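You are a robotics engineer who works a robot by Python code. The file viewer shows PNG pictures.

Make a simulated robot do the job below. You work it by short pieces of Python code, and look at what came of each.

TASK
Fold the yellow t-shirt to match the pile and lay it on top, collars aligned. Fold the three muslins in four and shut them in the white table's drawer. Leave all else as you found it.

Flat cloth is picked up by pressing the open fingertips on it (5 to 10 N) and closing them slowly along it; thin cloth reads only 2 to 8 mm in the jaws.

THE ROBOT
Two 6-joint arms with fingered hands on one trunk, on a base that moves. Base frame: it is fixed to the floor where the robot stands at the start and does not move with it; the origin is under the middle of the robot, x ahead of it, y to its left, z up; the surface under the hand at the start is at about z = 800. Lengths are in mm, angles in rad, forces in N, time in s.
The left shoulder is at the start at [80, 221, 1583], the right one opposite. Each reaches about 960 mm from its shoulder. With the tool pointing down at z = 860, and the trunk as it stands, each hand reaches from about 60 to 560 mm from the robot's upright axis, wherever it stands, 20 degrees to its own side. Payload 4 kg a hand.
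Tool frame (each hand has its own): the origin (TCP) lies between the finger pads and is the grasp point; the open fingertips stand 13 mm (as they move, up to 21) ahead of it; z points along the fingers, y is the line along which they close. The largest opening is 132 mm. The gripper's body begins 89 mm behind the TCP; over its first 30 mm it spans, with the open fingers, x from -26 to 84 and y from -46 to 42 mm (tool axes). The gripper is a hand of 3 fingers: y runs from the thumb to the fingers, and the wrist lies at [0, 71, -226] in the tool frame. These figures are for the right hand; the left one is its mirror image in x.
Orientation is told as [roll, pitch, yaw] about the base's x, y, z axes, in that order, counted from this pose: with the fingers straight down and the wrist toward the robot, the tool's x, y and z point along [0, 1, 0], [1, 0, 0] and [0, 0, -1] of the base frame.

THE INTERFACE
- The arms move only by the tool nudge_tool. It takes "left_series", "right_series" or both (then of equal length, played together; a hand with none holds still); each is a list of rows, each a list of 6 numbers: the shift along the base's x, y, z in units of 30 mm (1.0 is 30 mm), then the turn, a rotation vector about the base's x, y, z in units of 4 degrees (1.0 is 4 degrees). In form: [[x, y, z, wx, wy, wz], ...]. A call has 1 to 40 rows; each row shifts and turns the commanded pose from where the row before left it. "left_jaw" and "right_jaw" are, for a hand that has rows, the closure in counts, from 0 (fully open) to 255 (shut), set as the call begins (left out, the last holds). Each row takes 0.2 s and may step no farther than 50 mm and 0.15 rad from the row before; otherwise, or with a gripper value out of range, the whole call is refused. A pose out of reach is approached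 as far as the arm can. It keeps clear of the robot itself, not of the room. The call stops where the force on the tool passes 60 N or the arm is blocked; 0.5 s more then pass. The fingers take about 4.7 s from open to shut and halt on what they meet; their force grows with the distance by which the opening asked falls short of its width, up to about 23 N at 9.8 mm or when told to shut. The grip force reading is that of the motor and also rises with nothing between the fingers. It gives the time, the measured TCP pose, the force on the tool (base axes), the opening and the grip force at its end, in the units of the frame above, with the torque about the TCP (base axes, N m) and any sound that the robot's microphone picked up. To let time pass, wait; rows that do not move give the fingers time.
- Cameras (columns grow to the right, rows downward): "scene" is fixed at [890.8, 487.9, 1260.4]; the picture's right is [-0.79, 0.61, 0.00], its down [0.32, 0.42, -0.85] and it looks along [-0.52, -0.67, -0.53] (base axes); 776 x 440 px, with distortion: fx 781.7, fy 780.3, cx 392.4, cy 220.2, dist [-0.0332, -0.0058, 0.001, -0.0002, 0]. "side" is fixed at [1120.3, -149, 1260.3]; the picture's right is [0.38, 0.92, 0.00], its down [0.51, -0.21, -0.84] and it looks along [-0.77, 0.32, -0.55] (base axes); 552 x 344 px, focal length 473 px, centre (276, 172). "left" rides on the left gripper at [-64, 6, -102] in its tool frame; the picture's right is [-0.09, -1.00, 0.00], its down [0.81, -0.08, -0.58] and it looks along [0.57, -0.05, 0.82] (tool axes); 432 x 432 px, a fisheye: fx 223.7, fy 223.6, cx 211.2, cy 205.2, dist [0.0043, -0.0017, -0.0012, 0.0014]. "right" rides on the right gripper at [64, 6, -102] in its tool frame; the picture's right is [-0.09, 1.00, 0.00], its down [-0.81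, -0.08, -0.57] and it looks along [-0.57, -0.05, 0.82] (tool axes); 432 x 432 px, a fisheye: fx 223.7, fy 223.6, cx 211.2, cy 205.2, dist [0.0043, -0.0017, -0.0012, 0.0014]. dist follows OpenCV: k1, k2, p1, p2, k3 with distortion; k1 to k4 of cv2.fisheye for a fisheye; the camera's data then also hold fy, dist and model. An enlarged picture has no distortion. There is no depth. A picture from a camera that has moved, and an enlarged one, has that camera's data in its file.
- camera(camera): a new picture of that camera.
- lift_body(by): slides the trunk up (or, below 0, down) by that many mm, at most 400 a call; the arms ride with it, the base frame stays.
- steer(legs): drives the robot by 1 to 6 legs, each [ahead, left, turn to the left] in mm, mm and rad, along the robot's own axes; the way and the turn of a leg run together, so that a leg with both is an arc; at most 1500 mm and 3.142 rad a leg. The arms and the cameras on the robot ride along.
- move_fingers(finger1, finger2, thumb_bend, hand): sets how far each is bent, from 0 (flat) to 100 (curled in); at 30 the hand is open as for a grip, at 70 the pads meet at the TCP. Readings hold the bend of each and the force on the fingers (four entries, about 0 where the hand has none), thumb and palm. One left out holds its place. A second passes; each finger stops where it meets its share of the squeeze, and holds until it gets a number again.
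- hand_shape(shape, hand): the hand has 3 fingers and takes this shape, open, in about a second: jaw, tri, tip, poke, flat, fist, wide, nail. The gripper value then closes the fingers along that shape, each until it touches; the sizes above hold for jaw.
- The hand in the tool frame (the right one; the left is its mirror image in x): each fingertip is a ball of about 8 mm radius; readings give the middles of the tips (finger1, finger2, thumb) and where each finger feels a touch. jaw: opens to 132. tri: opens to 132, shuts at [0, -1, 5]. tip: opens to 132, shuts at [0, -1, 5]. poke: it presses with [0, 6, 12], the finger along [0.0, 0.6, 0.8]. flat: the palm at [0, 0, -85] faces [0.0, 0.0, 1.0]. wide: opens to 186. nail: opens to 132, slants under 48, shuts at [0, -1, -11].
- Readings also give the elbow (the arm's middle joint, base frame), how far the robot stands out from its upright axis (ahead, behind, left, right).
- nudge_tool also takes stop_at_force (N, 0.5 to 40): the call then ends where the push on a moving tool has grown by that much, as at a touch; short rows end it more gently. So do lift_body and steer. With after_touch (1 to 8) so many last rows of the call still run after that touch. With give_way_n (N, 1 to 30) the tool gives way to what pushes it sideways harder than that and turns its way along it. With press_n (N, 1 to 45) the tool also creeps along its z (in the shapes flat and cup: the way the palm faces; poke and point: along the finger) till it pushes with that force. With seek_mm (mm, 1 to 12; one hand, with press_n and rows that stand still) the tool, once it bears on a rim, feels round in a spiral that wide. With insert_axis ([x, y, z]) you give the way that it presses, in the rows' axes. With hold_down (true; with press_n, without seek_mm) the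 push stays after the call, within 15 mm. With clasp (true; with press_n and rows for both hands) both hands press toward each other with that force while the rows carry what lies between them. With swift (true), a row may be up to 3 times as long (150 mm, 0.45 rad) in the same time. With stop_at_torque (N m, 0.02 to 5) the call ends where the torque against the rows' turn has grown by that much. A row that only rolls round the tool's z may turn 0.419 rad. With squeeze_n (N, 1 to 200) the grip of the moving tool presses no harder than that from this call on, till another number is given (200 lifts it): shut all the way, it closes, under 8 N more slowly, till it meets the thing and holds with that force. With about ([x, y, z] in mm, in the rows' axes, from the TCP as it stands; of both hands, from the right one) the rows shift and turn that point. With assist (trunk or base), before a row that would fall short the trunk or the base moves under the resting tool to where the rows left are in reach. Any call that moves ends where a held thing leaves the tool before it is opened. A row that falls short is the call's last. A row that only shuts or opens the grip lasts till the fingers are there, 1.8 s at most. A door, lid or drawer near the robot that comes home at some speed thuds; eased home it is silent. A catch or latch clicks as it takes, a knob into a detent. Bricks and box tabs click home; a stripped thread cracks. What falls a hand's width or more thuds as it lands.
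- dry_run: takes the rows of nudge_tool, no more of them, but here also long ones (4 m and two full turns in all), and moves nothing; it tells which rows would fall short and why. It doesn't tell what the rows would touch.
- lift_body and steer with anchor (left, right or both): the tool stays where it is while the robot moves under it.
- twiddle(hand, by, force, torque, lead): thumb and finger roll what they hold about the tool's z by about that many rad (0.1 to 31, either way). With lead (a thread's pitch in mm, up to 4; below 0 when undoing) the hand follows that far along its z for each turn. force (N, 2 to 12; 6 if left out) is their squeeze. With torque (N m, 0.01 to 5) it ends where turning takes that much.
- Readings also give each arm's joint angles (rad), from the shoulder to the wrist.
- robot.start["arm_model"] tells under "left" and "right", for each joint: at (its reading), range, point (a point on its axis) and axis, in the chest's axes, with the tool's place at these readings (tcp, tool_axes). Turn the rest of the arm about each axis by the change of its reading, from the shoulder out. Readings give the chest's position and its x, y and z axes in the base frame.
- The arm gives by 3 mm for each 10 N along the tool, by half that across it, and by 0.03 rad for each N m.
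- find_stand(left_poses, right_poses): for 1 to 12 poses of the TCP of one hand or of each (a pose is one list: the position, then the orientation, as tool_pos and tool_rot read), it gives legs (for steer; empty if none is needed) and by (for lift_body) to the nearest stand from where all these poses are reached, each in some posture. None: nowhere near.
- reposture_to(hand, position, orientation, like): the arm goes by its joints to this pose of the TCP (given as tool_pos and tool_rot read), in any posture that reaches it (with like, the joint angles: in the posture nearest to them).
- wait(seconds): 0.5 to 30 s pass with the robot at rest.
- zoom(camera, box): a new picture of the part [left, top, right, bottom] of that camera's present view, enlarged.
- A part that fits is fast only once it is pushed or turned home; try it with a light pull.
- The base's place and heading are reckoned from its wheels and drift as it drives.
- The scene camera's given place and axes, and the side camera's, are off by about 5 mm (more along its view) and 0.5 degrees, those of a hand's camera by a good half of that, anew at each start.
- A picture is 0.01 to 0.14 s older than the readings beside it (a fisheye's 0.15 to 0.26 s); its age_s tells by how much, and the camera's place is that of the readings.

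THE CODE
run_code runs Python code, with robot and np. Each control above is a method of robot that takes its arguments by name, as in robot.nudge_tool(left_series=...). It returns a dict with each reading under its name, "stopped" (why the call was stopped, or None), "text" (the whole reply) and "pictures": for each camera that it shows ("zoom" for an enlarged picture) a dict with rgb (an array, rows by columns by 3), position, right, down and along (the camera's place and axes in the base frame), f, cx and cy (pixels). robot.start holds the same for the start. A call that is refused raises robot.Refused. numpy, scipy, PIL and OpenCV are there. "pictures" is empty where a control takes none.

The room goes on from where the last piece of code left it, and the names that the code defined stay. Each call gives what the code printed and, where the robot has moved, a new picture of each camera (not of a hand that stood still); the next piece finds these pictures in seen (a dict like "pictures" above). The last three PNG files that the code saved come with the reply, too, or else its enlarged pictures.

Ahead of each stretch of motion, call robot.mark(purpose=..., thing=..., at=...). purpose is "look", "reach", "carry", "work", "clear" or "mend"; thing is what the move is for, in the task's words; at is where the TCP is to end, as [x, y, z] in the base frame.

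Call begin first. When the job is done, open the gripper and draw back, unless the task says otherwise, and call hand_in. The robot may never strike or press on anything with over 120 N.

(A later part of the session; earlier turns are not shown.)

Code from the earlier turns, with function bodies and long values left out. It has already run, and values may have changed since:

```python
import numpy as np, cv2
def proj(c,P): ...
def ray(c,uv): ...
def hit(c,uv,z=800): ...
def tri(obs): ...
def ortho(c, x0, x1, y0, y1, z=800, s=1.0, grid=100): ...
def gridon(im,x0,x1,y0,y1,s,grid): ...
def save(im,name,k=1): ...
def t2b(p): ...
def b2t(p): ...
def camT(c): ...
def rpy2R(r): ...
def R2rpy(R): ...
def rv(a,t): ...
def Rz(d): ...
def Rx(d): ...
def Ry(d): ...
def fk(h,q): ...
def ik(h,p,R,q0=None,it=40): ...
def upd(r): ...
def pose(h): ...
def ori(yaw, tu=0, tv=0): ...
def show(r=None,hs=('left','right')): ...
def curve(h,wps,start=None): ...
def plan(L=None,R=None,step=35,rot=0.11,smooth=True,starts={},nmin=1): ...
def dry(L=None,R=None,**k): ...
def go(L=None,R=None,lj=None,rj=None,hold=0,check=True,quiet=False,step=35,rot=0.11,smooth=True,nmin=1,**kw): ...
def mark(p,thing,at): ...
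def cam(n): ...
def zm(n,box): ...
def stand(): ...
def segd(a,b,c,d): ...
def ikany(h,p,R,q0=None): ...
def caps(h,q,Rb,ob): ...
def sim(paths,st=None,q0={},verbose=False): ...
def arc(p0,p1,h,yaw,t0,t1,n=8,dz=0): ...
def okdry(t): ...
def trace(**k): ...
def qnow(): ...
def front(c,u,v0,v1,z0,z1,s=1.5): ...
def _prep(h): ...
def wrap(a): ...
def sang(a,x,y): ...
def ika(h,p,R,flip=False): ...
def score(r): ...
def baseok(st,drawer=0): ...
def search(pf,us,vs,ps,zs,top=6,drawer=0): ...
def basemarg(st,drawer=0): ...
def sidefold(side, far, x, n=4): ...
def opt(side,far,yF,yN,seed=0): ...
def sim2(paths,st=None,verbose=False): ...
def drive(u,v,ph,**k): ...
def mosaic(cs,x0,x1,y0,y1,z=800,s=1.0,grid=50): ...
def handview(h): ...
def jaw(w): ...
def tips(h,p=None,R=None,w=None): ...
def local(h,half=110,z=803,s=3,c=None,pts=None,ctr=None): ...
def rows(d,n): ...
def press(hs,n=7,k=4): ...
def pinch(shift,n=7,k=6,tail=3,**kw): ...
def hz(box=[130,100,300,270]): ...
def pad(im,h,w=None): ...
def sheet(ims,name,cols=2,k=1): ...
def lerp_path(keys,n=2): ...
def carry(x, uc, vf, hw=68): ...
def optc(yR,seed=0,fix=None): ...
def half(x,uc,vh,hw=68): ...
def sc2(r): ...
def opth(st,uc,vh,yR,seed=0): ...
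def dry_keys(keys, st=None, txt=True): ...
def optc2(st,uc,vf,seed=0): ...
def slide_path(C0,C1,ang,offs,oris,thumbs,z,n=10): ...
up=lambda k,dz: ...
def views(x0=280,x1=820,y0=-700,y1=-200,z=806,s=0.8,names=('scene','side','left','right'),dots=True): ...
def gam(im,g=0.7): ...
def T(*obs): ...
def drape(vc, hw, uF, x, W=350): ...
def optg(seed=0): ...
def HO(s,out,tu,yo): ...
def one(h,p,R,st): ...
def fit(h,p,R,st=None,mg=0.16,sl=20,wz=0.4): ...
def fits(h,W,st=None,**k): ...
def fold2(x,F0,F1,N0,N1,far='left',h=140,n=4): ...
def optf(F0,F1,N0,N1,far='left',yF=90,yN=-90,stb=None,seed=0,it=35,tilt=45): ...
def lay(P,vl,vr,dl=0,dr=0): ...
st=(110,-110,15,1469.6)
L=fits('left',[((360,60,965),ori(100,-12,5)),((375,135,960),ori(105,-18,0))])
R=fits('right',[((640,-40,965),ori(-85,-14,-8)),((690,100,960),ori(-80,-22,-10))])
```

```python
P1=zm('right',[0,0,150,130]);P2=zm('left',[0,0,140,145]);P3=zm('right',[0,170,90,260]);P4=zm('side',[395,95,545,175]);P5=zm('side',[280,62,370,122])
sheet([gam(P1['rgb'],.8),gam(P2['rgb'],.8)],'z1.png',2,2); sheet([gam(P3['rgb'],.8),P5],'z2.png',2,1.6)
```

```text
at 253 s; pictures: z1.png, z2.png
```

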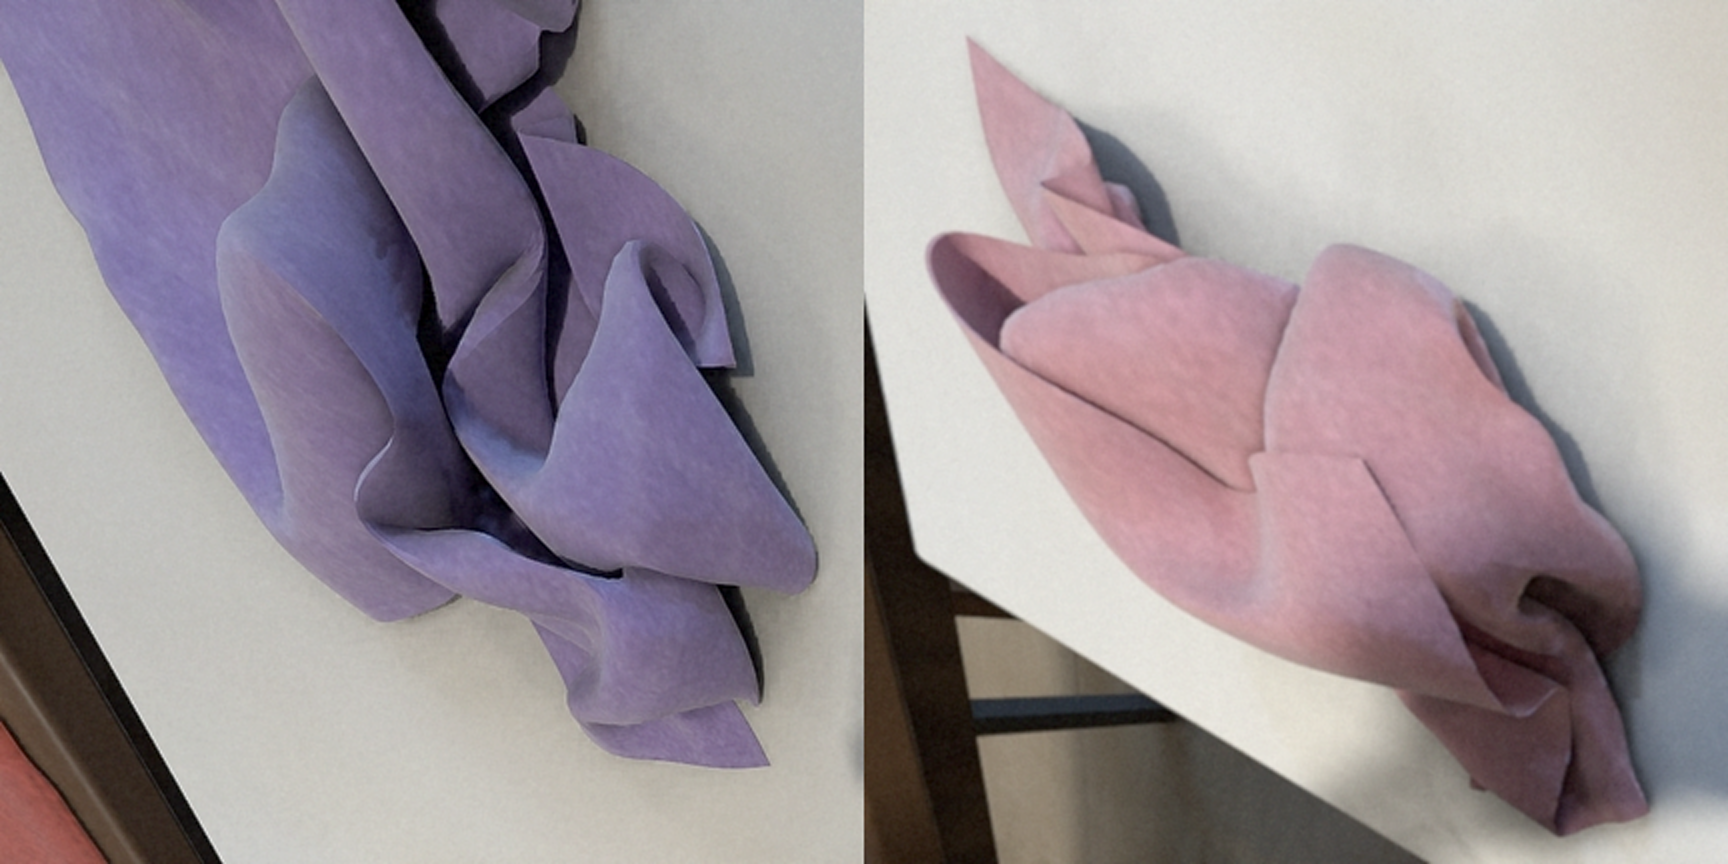

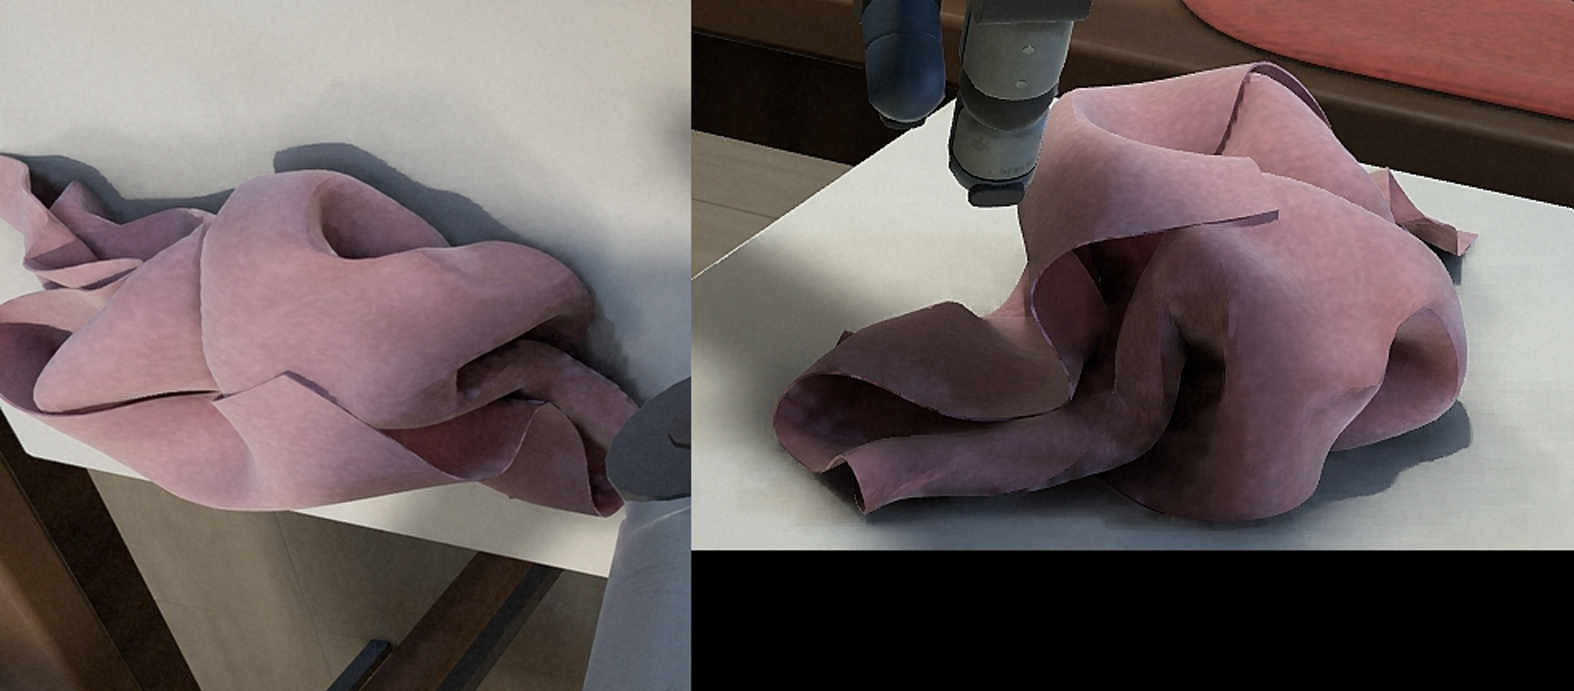

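```python
import inspect
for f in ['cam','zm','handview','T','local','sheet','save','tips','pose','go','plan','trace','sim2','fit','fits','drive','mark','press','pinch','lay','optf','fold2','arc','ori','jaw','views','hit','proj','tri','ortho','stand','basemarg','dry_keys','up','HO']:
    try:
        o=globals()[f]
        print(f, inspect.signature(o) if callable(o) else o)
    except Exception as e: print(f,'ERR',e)
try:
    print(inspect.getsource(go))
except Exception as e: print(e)
show()
```

```text
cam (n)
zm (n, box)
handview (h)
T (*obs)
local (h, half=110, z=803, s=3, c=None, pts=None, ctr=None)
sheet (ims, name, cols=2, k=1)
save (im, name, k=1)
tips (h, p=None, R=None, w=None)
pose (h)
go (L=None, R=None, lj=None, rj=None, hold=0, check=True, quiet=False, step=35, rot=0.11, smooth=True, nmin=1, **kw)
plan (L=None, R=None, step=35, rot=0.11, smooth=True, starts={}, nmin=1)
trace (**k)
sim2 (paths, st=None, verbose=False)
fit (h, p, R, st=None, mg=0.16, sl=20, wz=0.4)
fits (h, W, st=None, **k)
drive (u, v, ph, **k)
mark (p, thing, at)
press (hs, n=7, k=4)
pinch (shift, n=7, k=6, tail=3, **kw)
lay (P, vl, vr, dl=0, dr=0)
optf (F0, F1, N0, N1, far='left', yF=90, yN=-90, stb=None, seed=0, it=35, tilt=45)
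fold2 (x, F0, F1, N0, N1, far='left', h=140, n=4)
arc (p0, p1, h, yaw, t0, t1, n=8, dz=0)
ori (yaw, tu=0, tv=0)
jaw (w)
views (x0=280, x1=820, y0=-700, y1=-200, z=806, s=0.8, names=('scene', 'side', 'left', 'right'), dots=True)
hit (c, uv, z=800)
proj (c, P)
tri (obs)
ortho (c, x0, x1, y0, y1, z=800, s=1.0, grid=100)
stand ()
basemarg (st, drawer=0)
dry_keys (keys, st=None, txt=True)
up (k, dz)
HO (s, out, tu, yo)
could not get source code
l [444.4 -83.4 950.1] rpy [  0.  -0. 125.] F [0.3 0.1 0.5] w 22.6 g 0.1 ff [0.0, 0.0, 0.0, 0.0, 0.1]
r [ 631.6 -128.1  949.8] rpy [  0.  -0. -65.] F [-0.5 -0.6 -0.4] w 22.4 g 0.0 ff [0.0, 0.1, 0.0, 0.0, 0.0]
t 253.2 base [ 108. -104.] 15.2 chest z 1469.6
at 253 s; pictures: none, as the robot has not moved
```

```python
C={n:cam(n) for n in ['scene','side','left','right']}
for n in C: print(n, C[n]['rgb'].shape, np.round(C[n]['position']), np.round(C[n]['along'],2))
sheet([C['scene']['rgb'],C['side']['rgb']],'a.png',cols=1,k=1.5)
sheet([C['left']['rgb'],C['right']['rgb']],'b.png',cols=2,k=2)
sheet([P1['rgb'],P2['rgb'],P3['rgb']],'c.png',cols=3,k=1.5)
```

```text
scene (440, 776, 3) [1005. -147. 1260.] [-0.82 -0.22 -0.53]
side (344, 552, 3) [ 805. -793. 1260.] [-0.43  0.72 -0.55]
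left (432, 432, 3) [ 493.  -41. 1052.] [-0.44 -0.37 -0.82]
right (432, 432, 3) [ 693. -107. 1052.] [-0.54 -0.2  -0.82]
at 253 s; pictures: a.png, b.png, c.png
```

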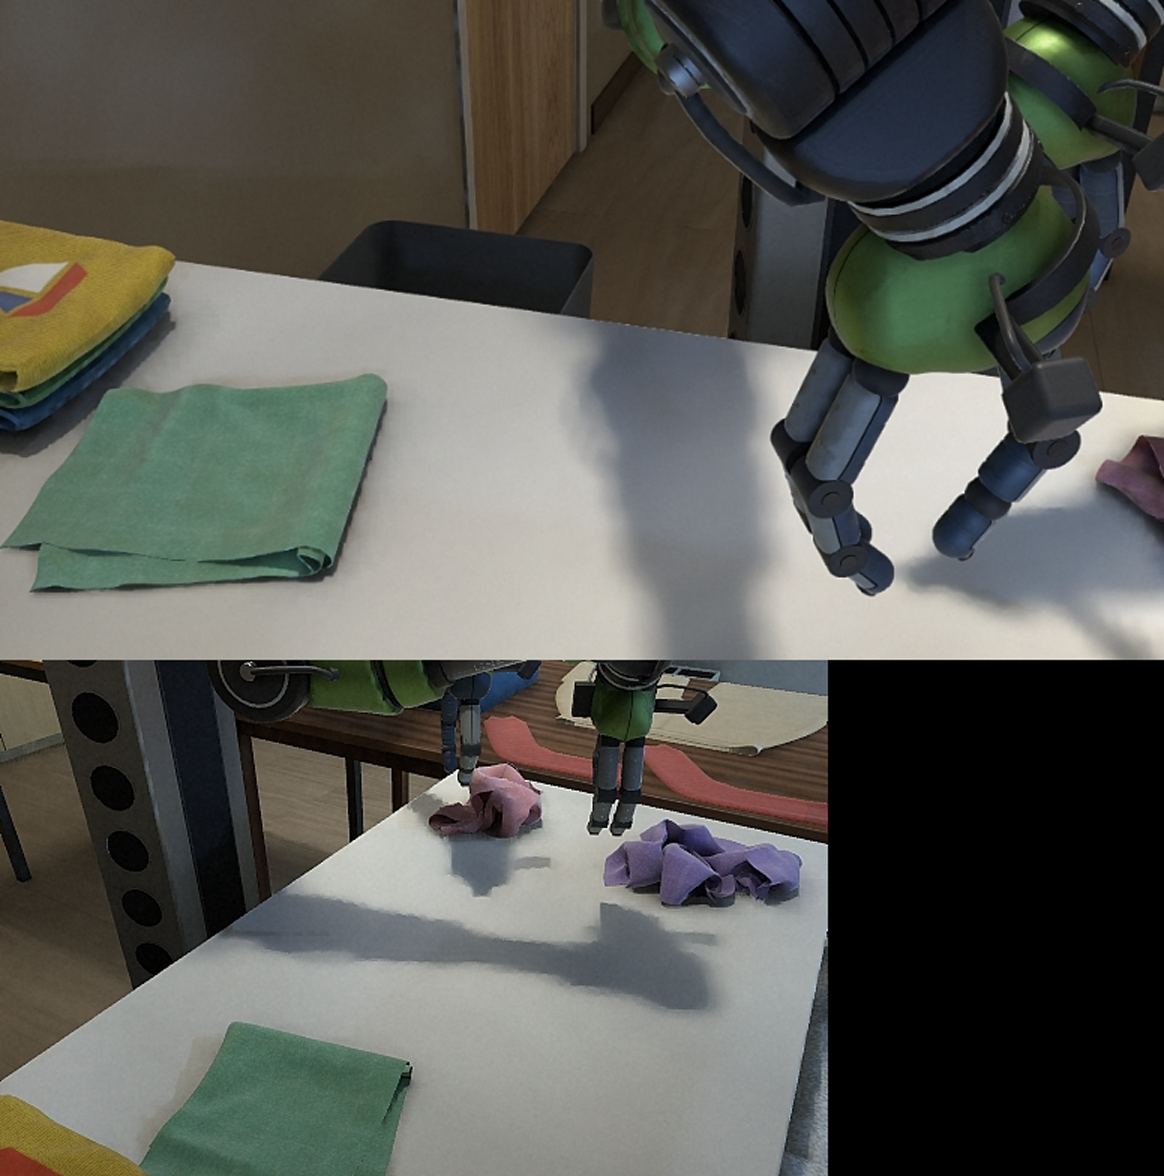

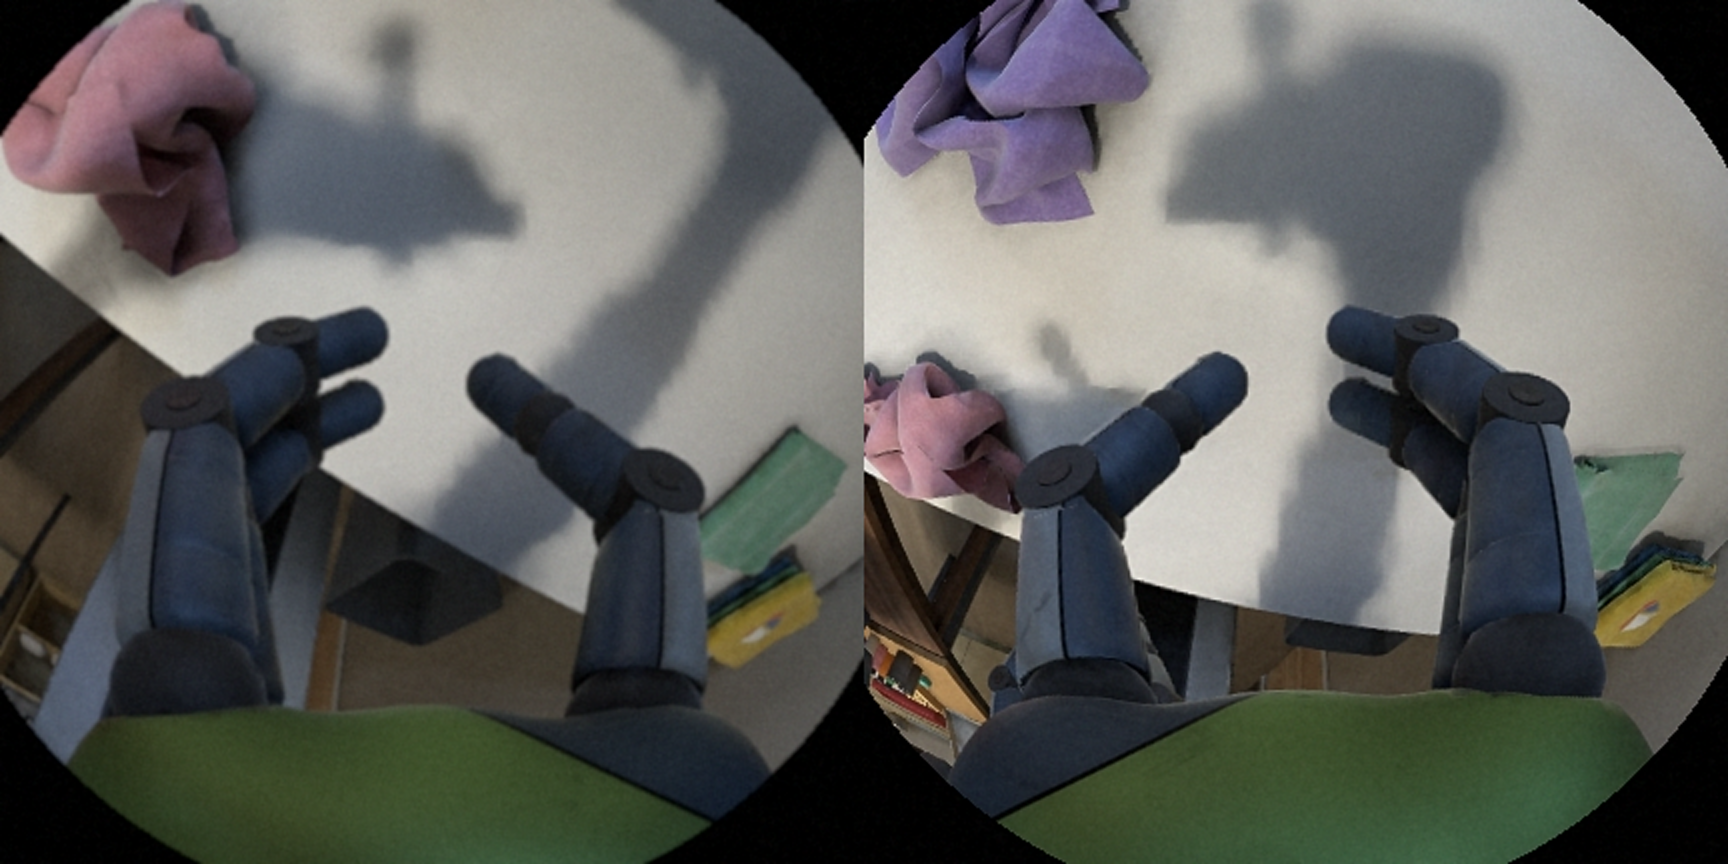

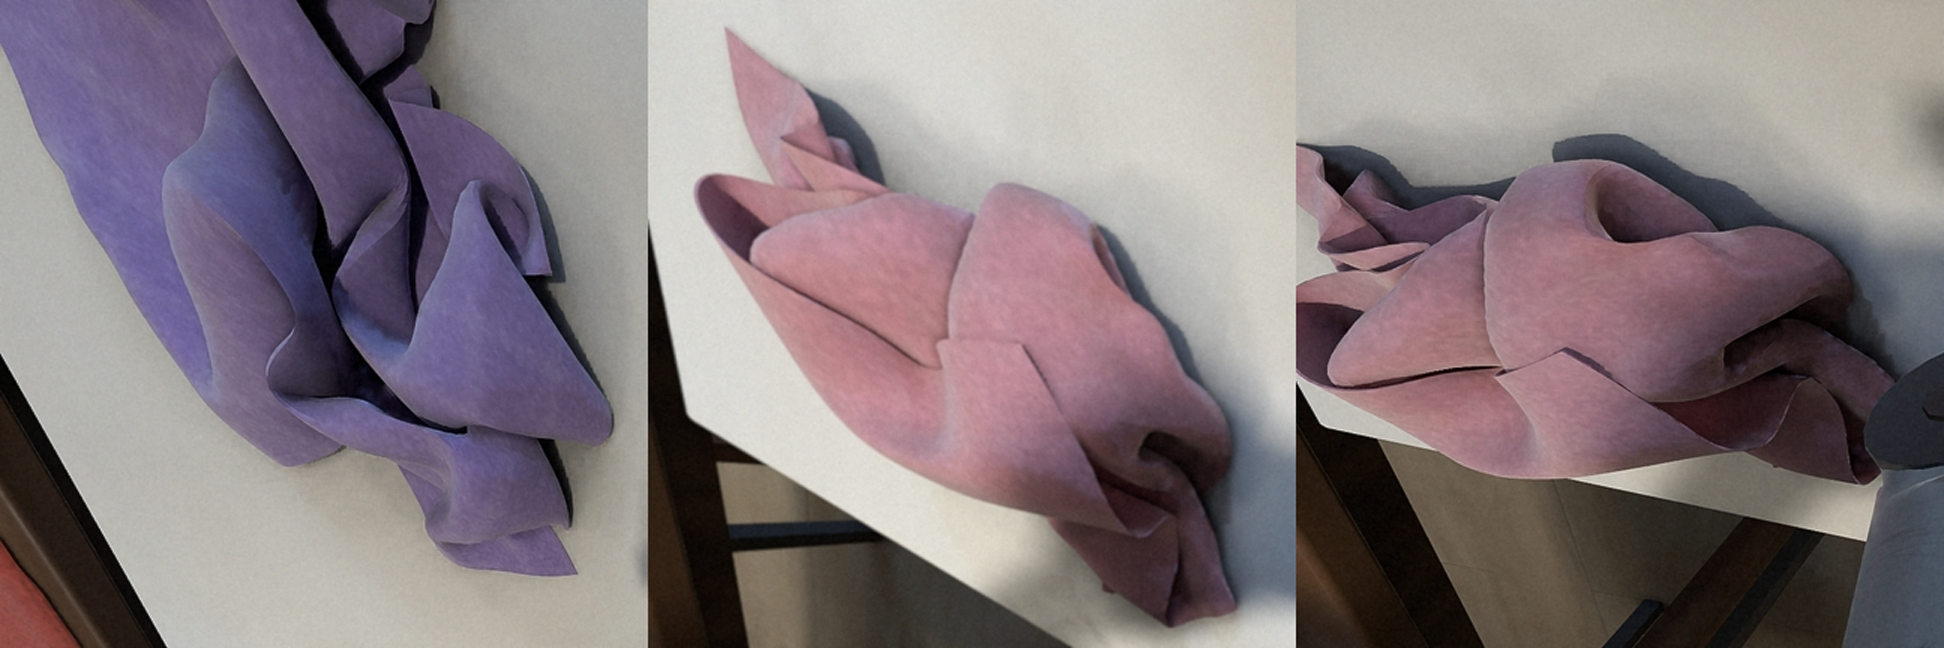

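```python
print('pink top corner'); T((P2,(250,229)),(P3,(180,233)),(P5,(367,134)))
print('pink far corner'); T((P2,(52,18)),(P5,(491,146)))
print('pink near'); T((P2,(305,393)),(P3,(320,310)))
print('pink near2'); T((P2,(305,393)),(P5,(97,208)))
print('purple flat'); T((P1,(384,383)),(P4,(30,229))); print(hit(P1,(384,383),802))
print('purple 2'); T((P1,(366,183)),(P4,(302,271)))
sheet([gam(P4['rgb']) if True else P4['rgb'],gam(P5['rgb'])],'a.png',cols=1,k=2.2)
```

```text
pink top corner
[440.  98. 856.] [0.9, 1.5, 1.1]
pink far corner
[443. 228. 805.] [0.4, 0.4]
pink near
[337.  71. 811.] [0.2, 0.2]
pink near2
[341.  69. 816.] [0.7, 0.7]
purple flat
[622. -17. 808.] [0.0, 0.0]
[620.56655503 -14.54449863 802.        ]
purple 2
[745.   3. 811.] [5.2, 5.2]
at 253 s; pictures: a.png
```

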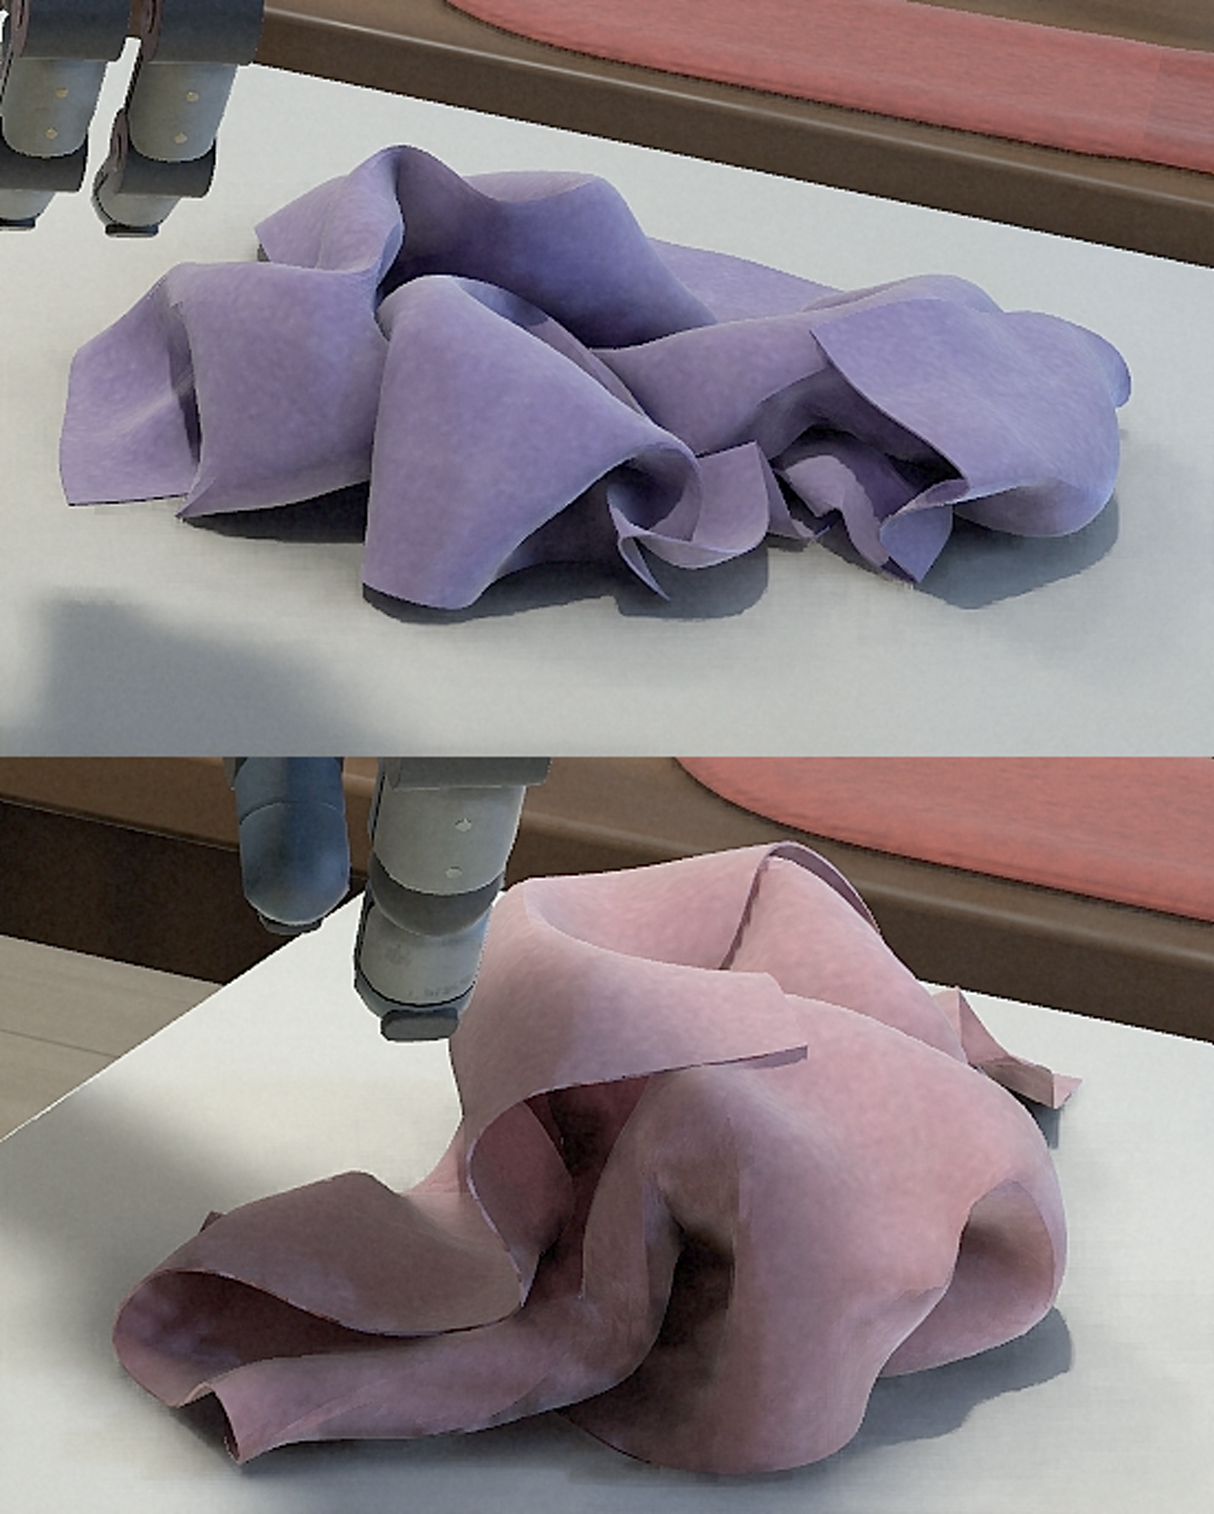

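```python
Q1=zm('right',[70,0,170,100]); Q2=zm('side',[395,110,475,165]); Q3=zm('side',[460,105,545,165])
sheet([gam(Q1['rgb']),gam(P1['rgb'])],'a.png',cols=2,k=2)
sheet([gam(Q2['rgb']),gam(Q3['rgb'])],'b.png',cols=1,k=2)
for uv in [(384,383),(370,350),(300,378),(380,350),(405,285),(366,183),(190,310)]:
    print(uv,np.round(hit(P1,uv,805)))
```

```text
(384, 383) [621. -16. 805.]
(370, 350) [645.  -2. 805.]
(300, 378) [599.  59. 805.]
(380, 350) [648. -10. 805.]
(405, 285) [699. -26. 805.]
(366, 183) [741.   4. 805.]
(190, 310) [624. 138. 805.]
at 253 s; pictures: a.png, b.png
```

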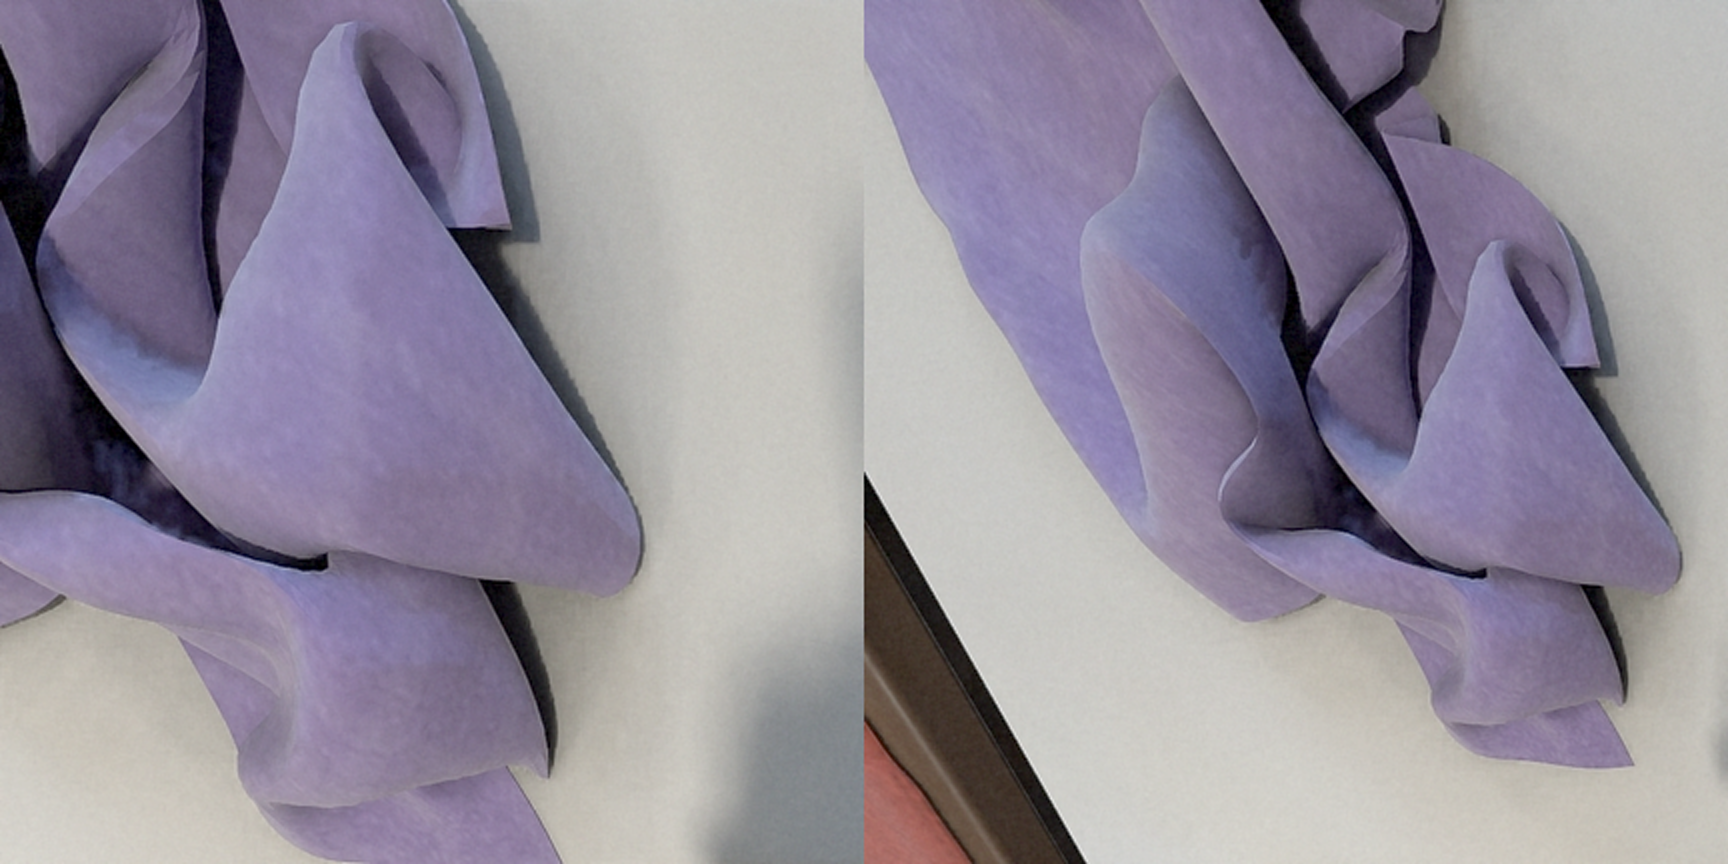

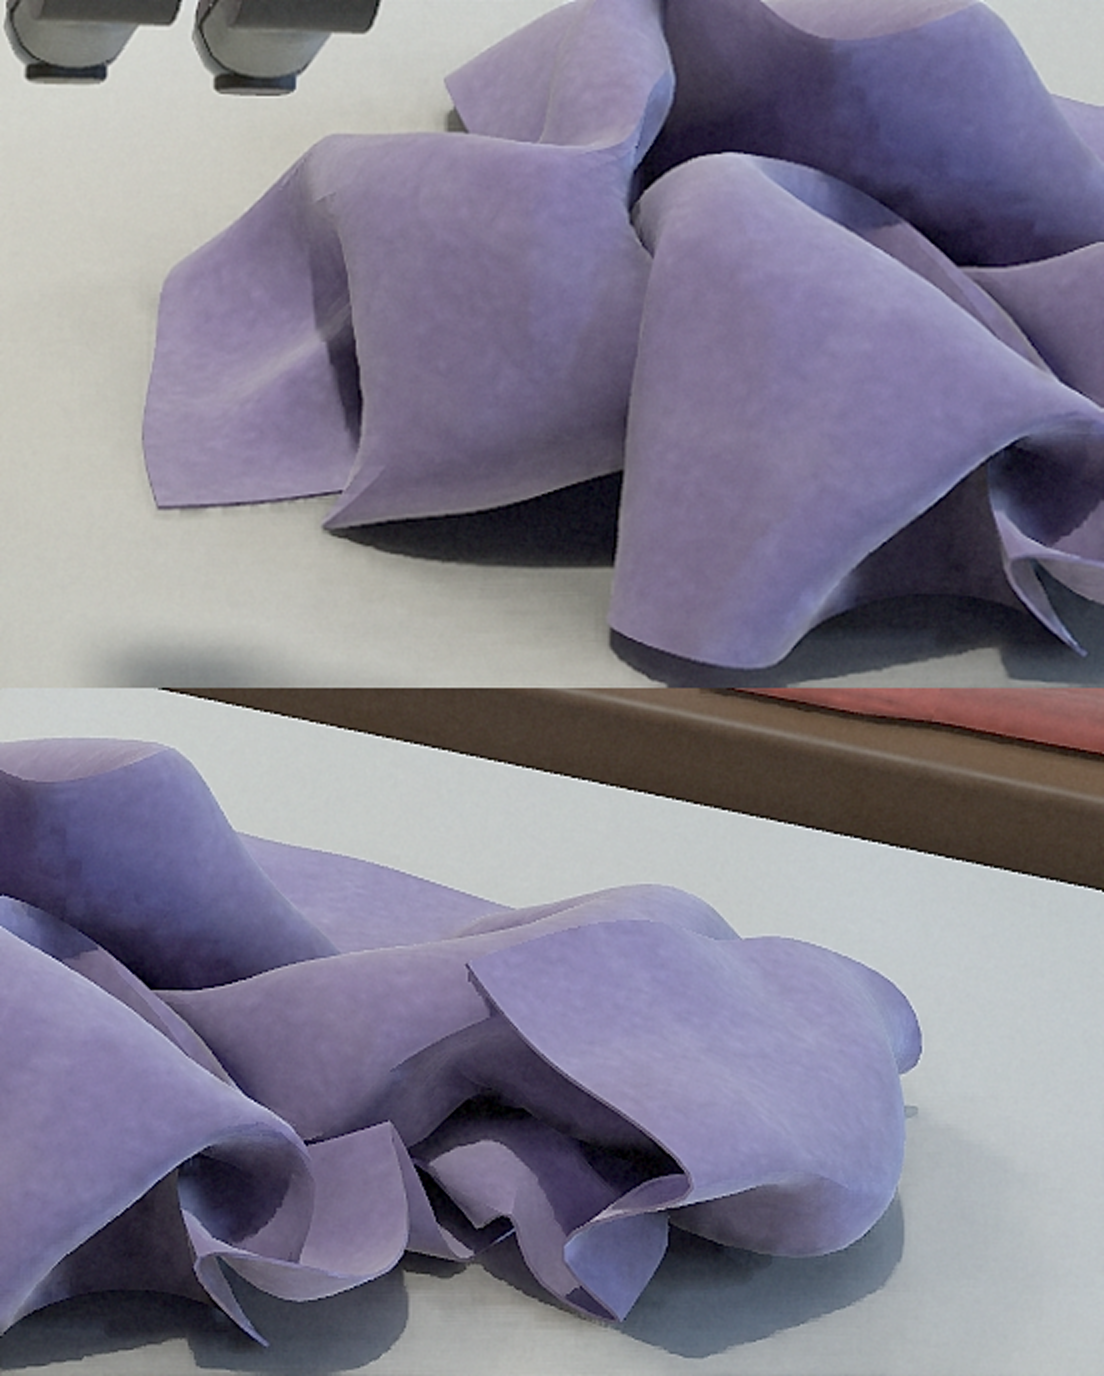

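```python
QA=zm('right',[60,60,140,140])
print('edge pts'); 
T((P1,(370,350)),(P4,(85,225))); T((P1,(380,350)),(P4,(82,235))); T((P1,(300,378)),(P4,(33,162))); T((P1,(285,355)),(P4,(80,122)))
im=local('right',half=70,z=804,s=6,c=QA,ctr=(630,15),pts=[])
save(gam(im),'a.png')
print(stand())
def tst(keys,st=None):
    r=sim2(keys,st); return r
L=[((560,100,970),ori(100,-10,0))]; R=[((626,12,865),ori(-105))]
p=plan(L,R); print(type(p), len(p))
try:
    print(sim2(trace(L=L,R=R)))
except Exception as e: print('ERR',e)
```

```text
edge pts
[646.  -5. 812.] [0.3, 0.3]
[648. -12. 810.] [0.5, 0.5]
[600.  59. 805.] [0.4, 0.4]
[626.  43. 843.] [1.1, 1.1]
(np.float64(108.36311177969827), np.float64(-104.44633074177675), np.float64(15.196455136417997), 1469.6)
<class 'dict'> 2
{'slack': 142, 'marg': 0.07, 'gap': 41, 'body': 52, 'vmin': -352, 'zlow': 932}
at 253 s; pictures: a.png
```

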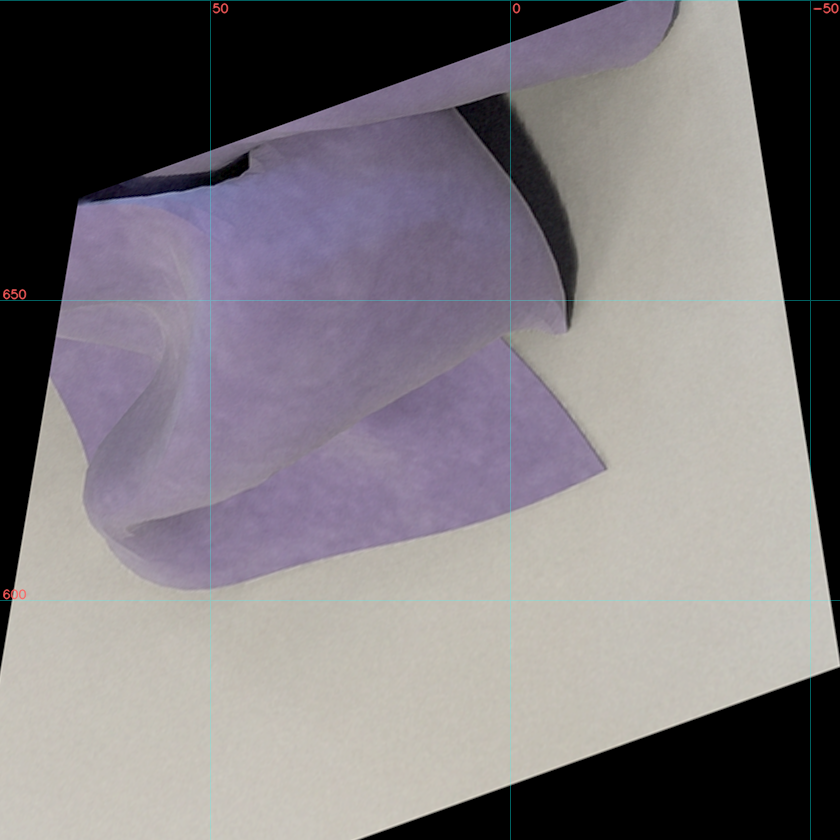

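```python
L=[((470,20,965),ori(115)),((520,130,975),ori(105,-10,0))]; R=[((618,-30,905),ori(-78)),((611,18,850),ori(-85))]
print(sim2(trace(L=L,R=R)))
mark('reach','purple muslin',(611,18,850))
go(L,R,rj=jaw(28),lj=jaw(30))
c=cam('right')
a=local('right',half=60,z=804,s=7)
sheet([gam(a),gam(zm('side',[395,100,475,170])['rgb'])],'a.png',cols=2)
print(tips('right'))
```

```text
{'slack': 142, 'marg': 0.07, 'gap': 41, 'body': 52, 'vmin': -352, 'zlow': 932}
l [520.8 129.5 974.7] rpy [ -9.   3. 105.] F [ 0.5  0.7 -0.2] w 30.2 g 0.1 ff [0.0, 0.0, 0.0, 0.0, 0.1]
r [611.4  17.2 849.7] rpy [  0.  -0. -85.] F [-0.6  0.1  0.1] w 27.8 g 0.0 ff [0.0, 0.0, 0.0, 0.0, 0.1]
t 255.5 base [ 108. -105.] 15.2 chest z 1469.6 
[[625.64785669  -3.14374837 843.36782551]
 [601.34151007  -5.30863256 844.51882084]
 [608.61082977  39.46335406 846.05381443]]
at 256 s; pictures: scene, right, left, side, a.png
```

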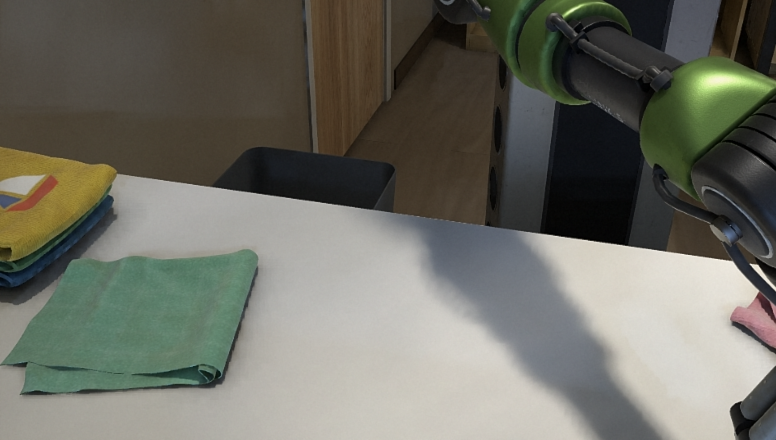

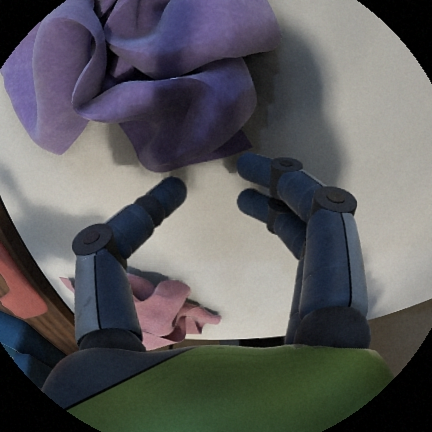

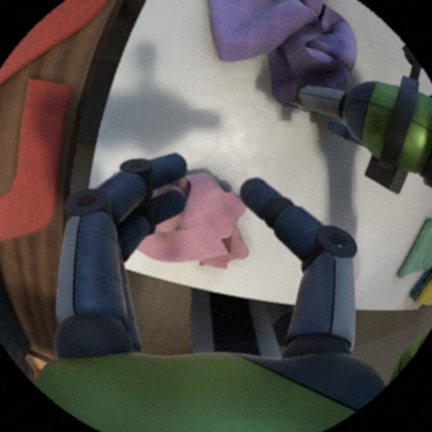

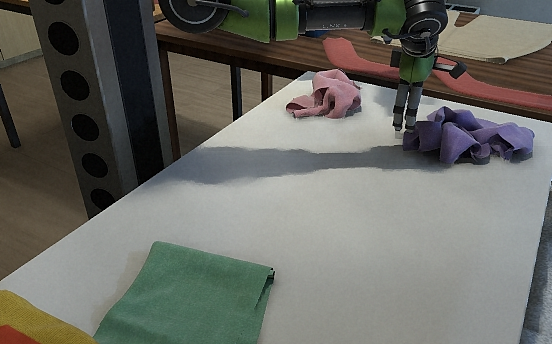

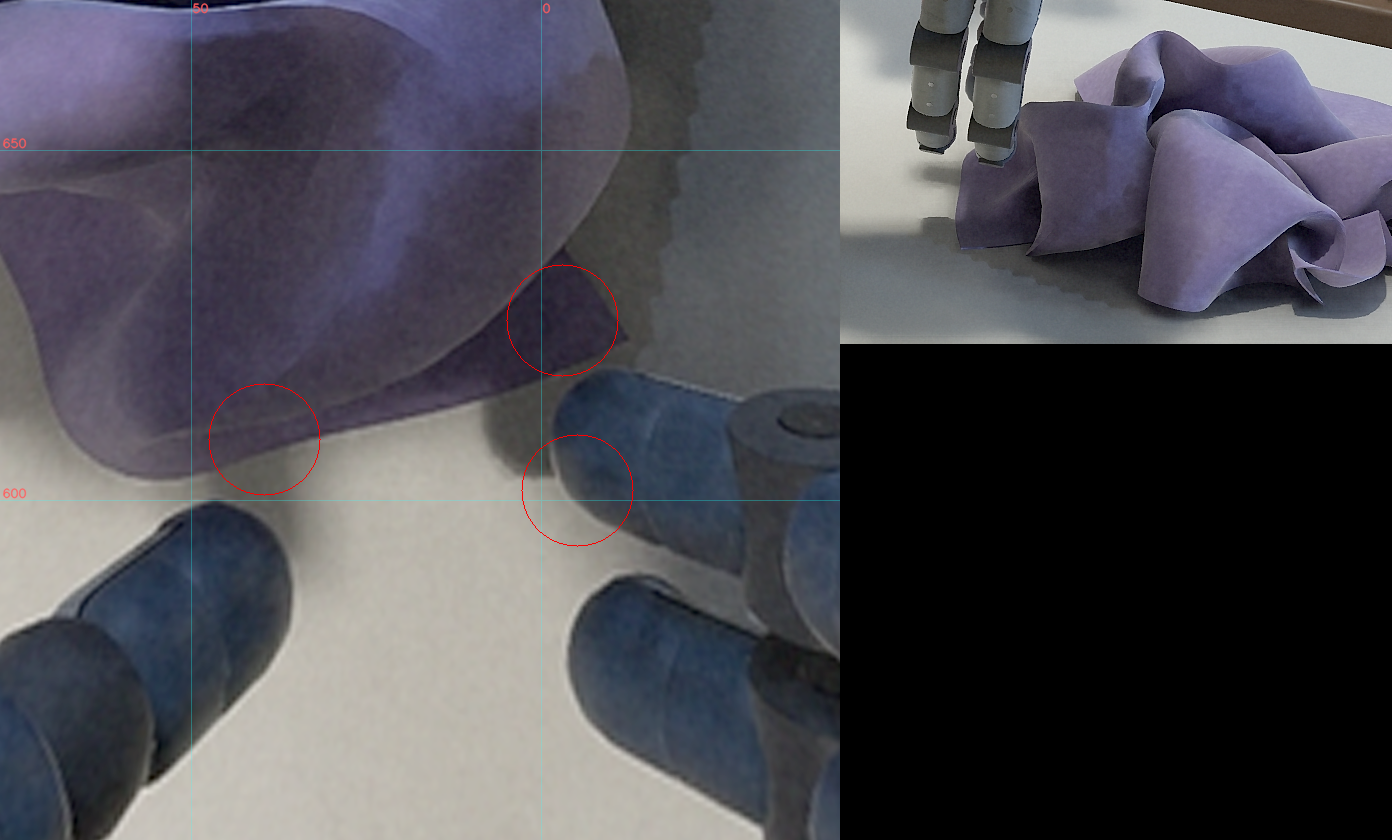

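```python
mark('reach','purple muslin',(628,25,821))
go(None,[((613,22,832),ori(-78)),((621,24,826),ori(-76)),((629,25.5,823),ori(-75))],rj=jaw(25),step=10)
a=local('right',half=60,z=804,s=7)
sheet([gam(a),gam(zm('side',[395,100,475,170])['rgb']),gam(handview('right')['rgb']) if isinstance(handview('right'),dict) else handview('right')],'a.png',cols=2)
print(tips('right'))
```

```text
l [520.9 128.9 974.1] rpy [ -9.   3. 105.] F [ 0.5  0.8 -0.6] w 30.2 g 0.0 ff [0.0, 0.1, 0.0, 0.0, 0.0]
r [629.3  25.3 823.2] rpy [ -0.   0. -75.] F [-0.8 -0.8  0.1] w 25.2 g 0.1 ff [0.1, 0.0, 0.1, 0.1, 0.0]
t 256.8 base [ 108. -105.] 15.2 chest z 1469.6 
Traceback (most recent call last):
  File "code104", line 5, in <module>
    sheet([gam(a),gam(zm('side',[395,100,475,170])['rgb']),gam(handview('right')['rgb']) if isinstance(handview('right'),dict) else handview('right')],'a.png',cols=2)
    ~~~~~^^^^^^^^^^^^^^^^^^^^^^^^^^^^^^^^^^^^^^^^^^^^^^^^^^^^^^^^^^^^^^^^^^^^^^^^^^^^^^^^^^^^^^^^^^^^^^^^^^^^^^^^^^^^^^^^^^^^^^^^^^^^^^^^^^^^^^^^^^^^^^^^^^^^^^^^^^^^^
  File "code29", line 7, in sheet
    h=max(i.shape[0] for i in ims[j:j+cols]); rs.append(np.hstack([pad(i,h) for i in ims[j:j+cols]]))
  File "code29", line 7, in <genexpr>
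    h=max(i.shape[0] for i in ims[j:j+cols]); rs.append(np.hstack([pad(i,h) for i in ims[j:j+cols]]))
          ^^^^^^^
AttributeError: 'list' object has no attribute 'shape'
at 257 s; pictures: scene, right, side, 628_zoom.png, 629_zoom.png, 630_zoom.png
```

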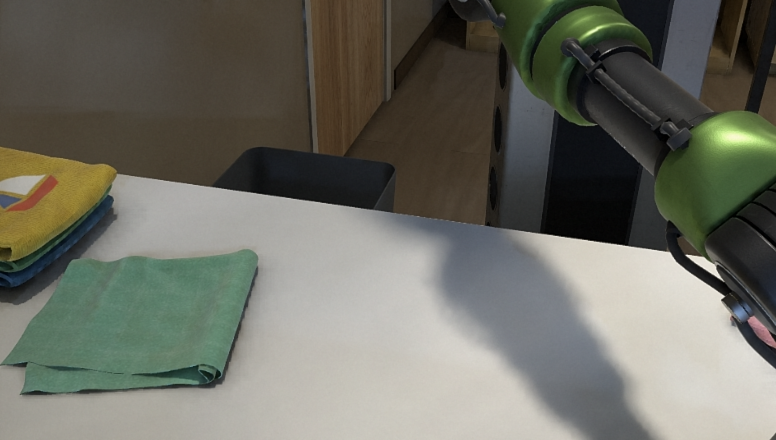

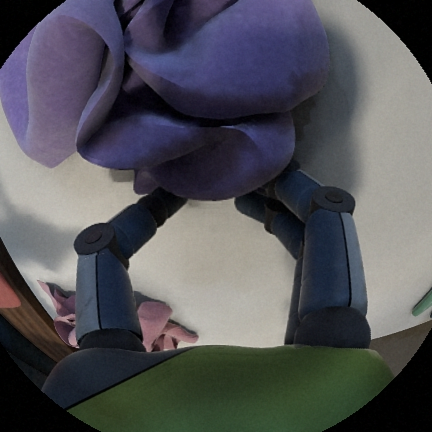

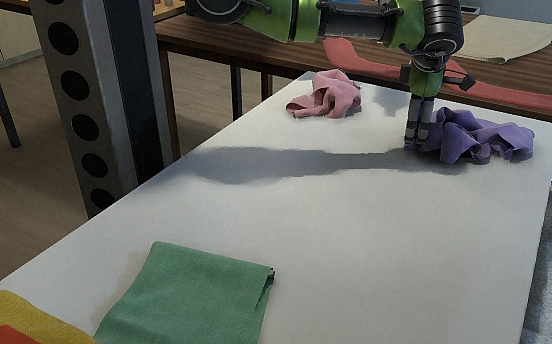

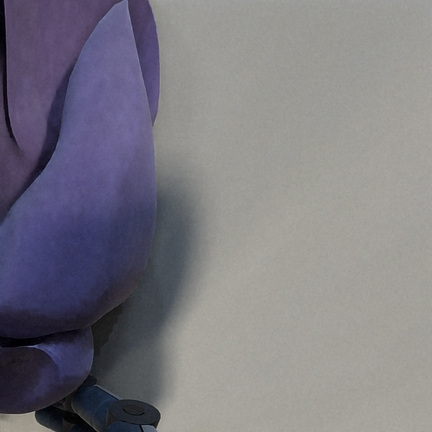

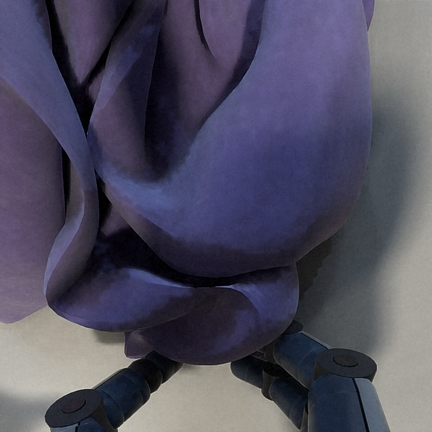

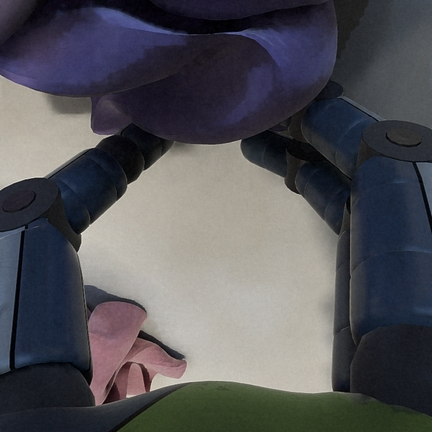

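```python
s1=zm('side',[395,115,450,165]); cl=cam('left'); uv=proj(cl,np.array([625,20,810.])); print(uv)
uv=np.ravel(uv); l1=zm('left',[int(uv[0]-35),int(uv[1]-35),int(uv[0]+35),int(uv[1]+35)])
sheet([gam(s1['rgb']),gam(l1['rgb'])],'a.png',cols=2,k=1.7)
print(tips('right'))
```

```text
[309.80793754  99.61139447]
[[646.20894609   7.54828736 818.6977642 ]
 [623.11764317   2.56257434 818.31777072]
 [623.58619257  45.98232515 819.74455071]]
at 257 s; pictures: a.png
```

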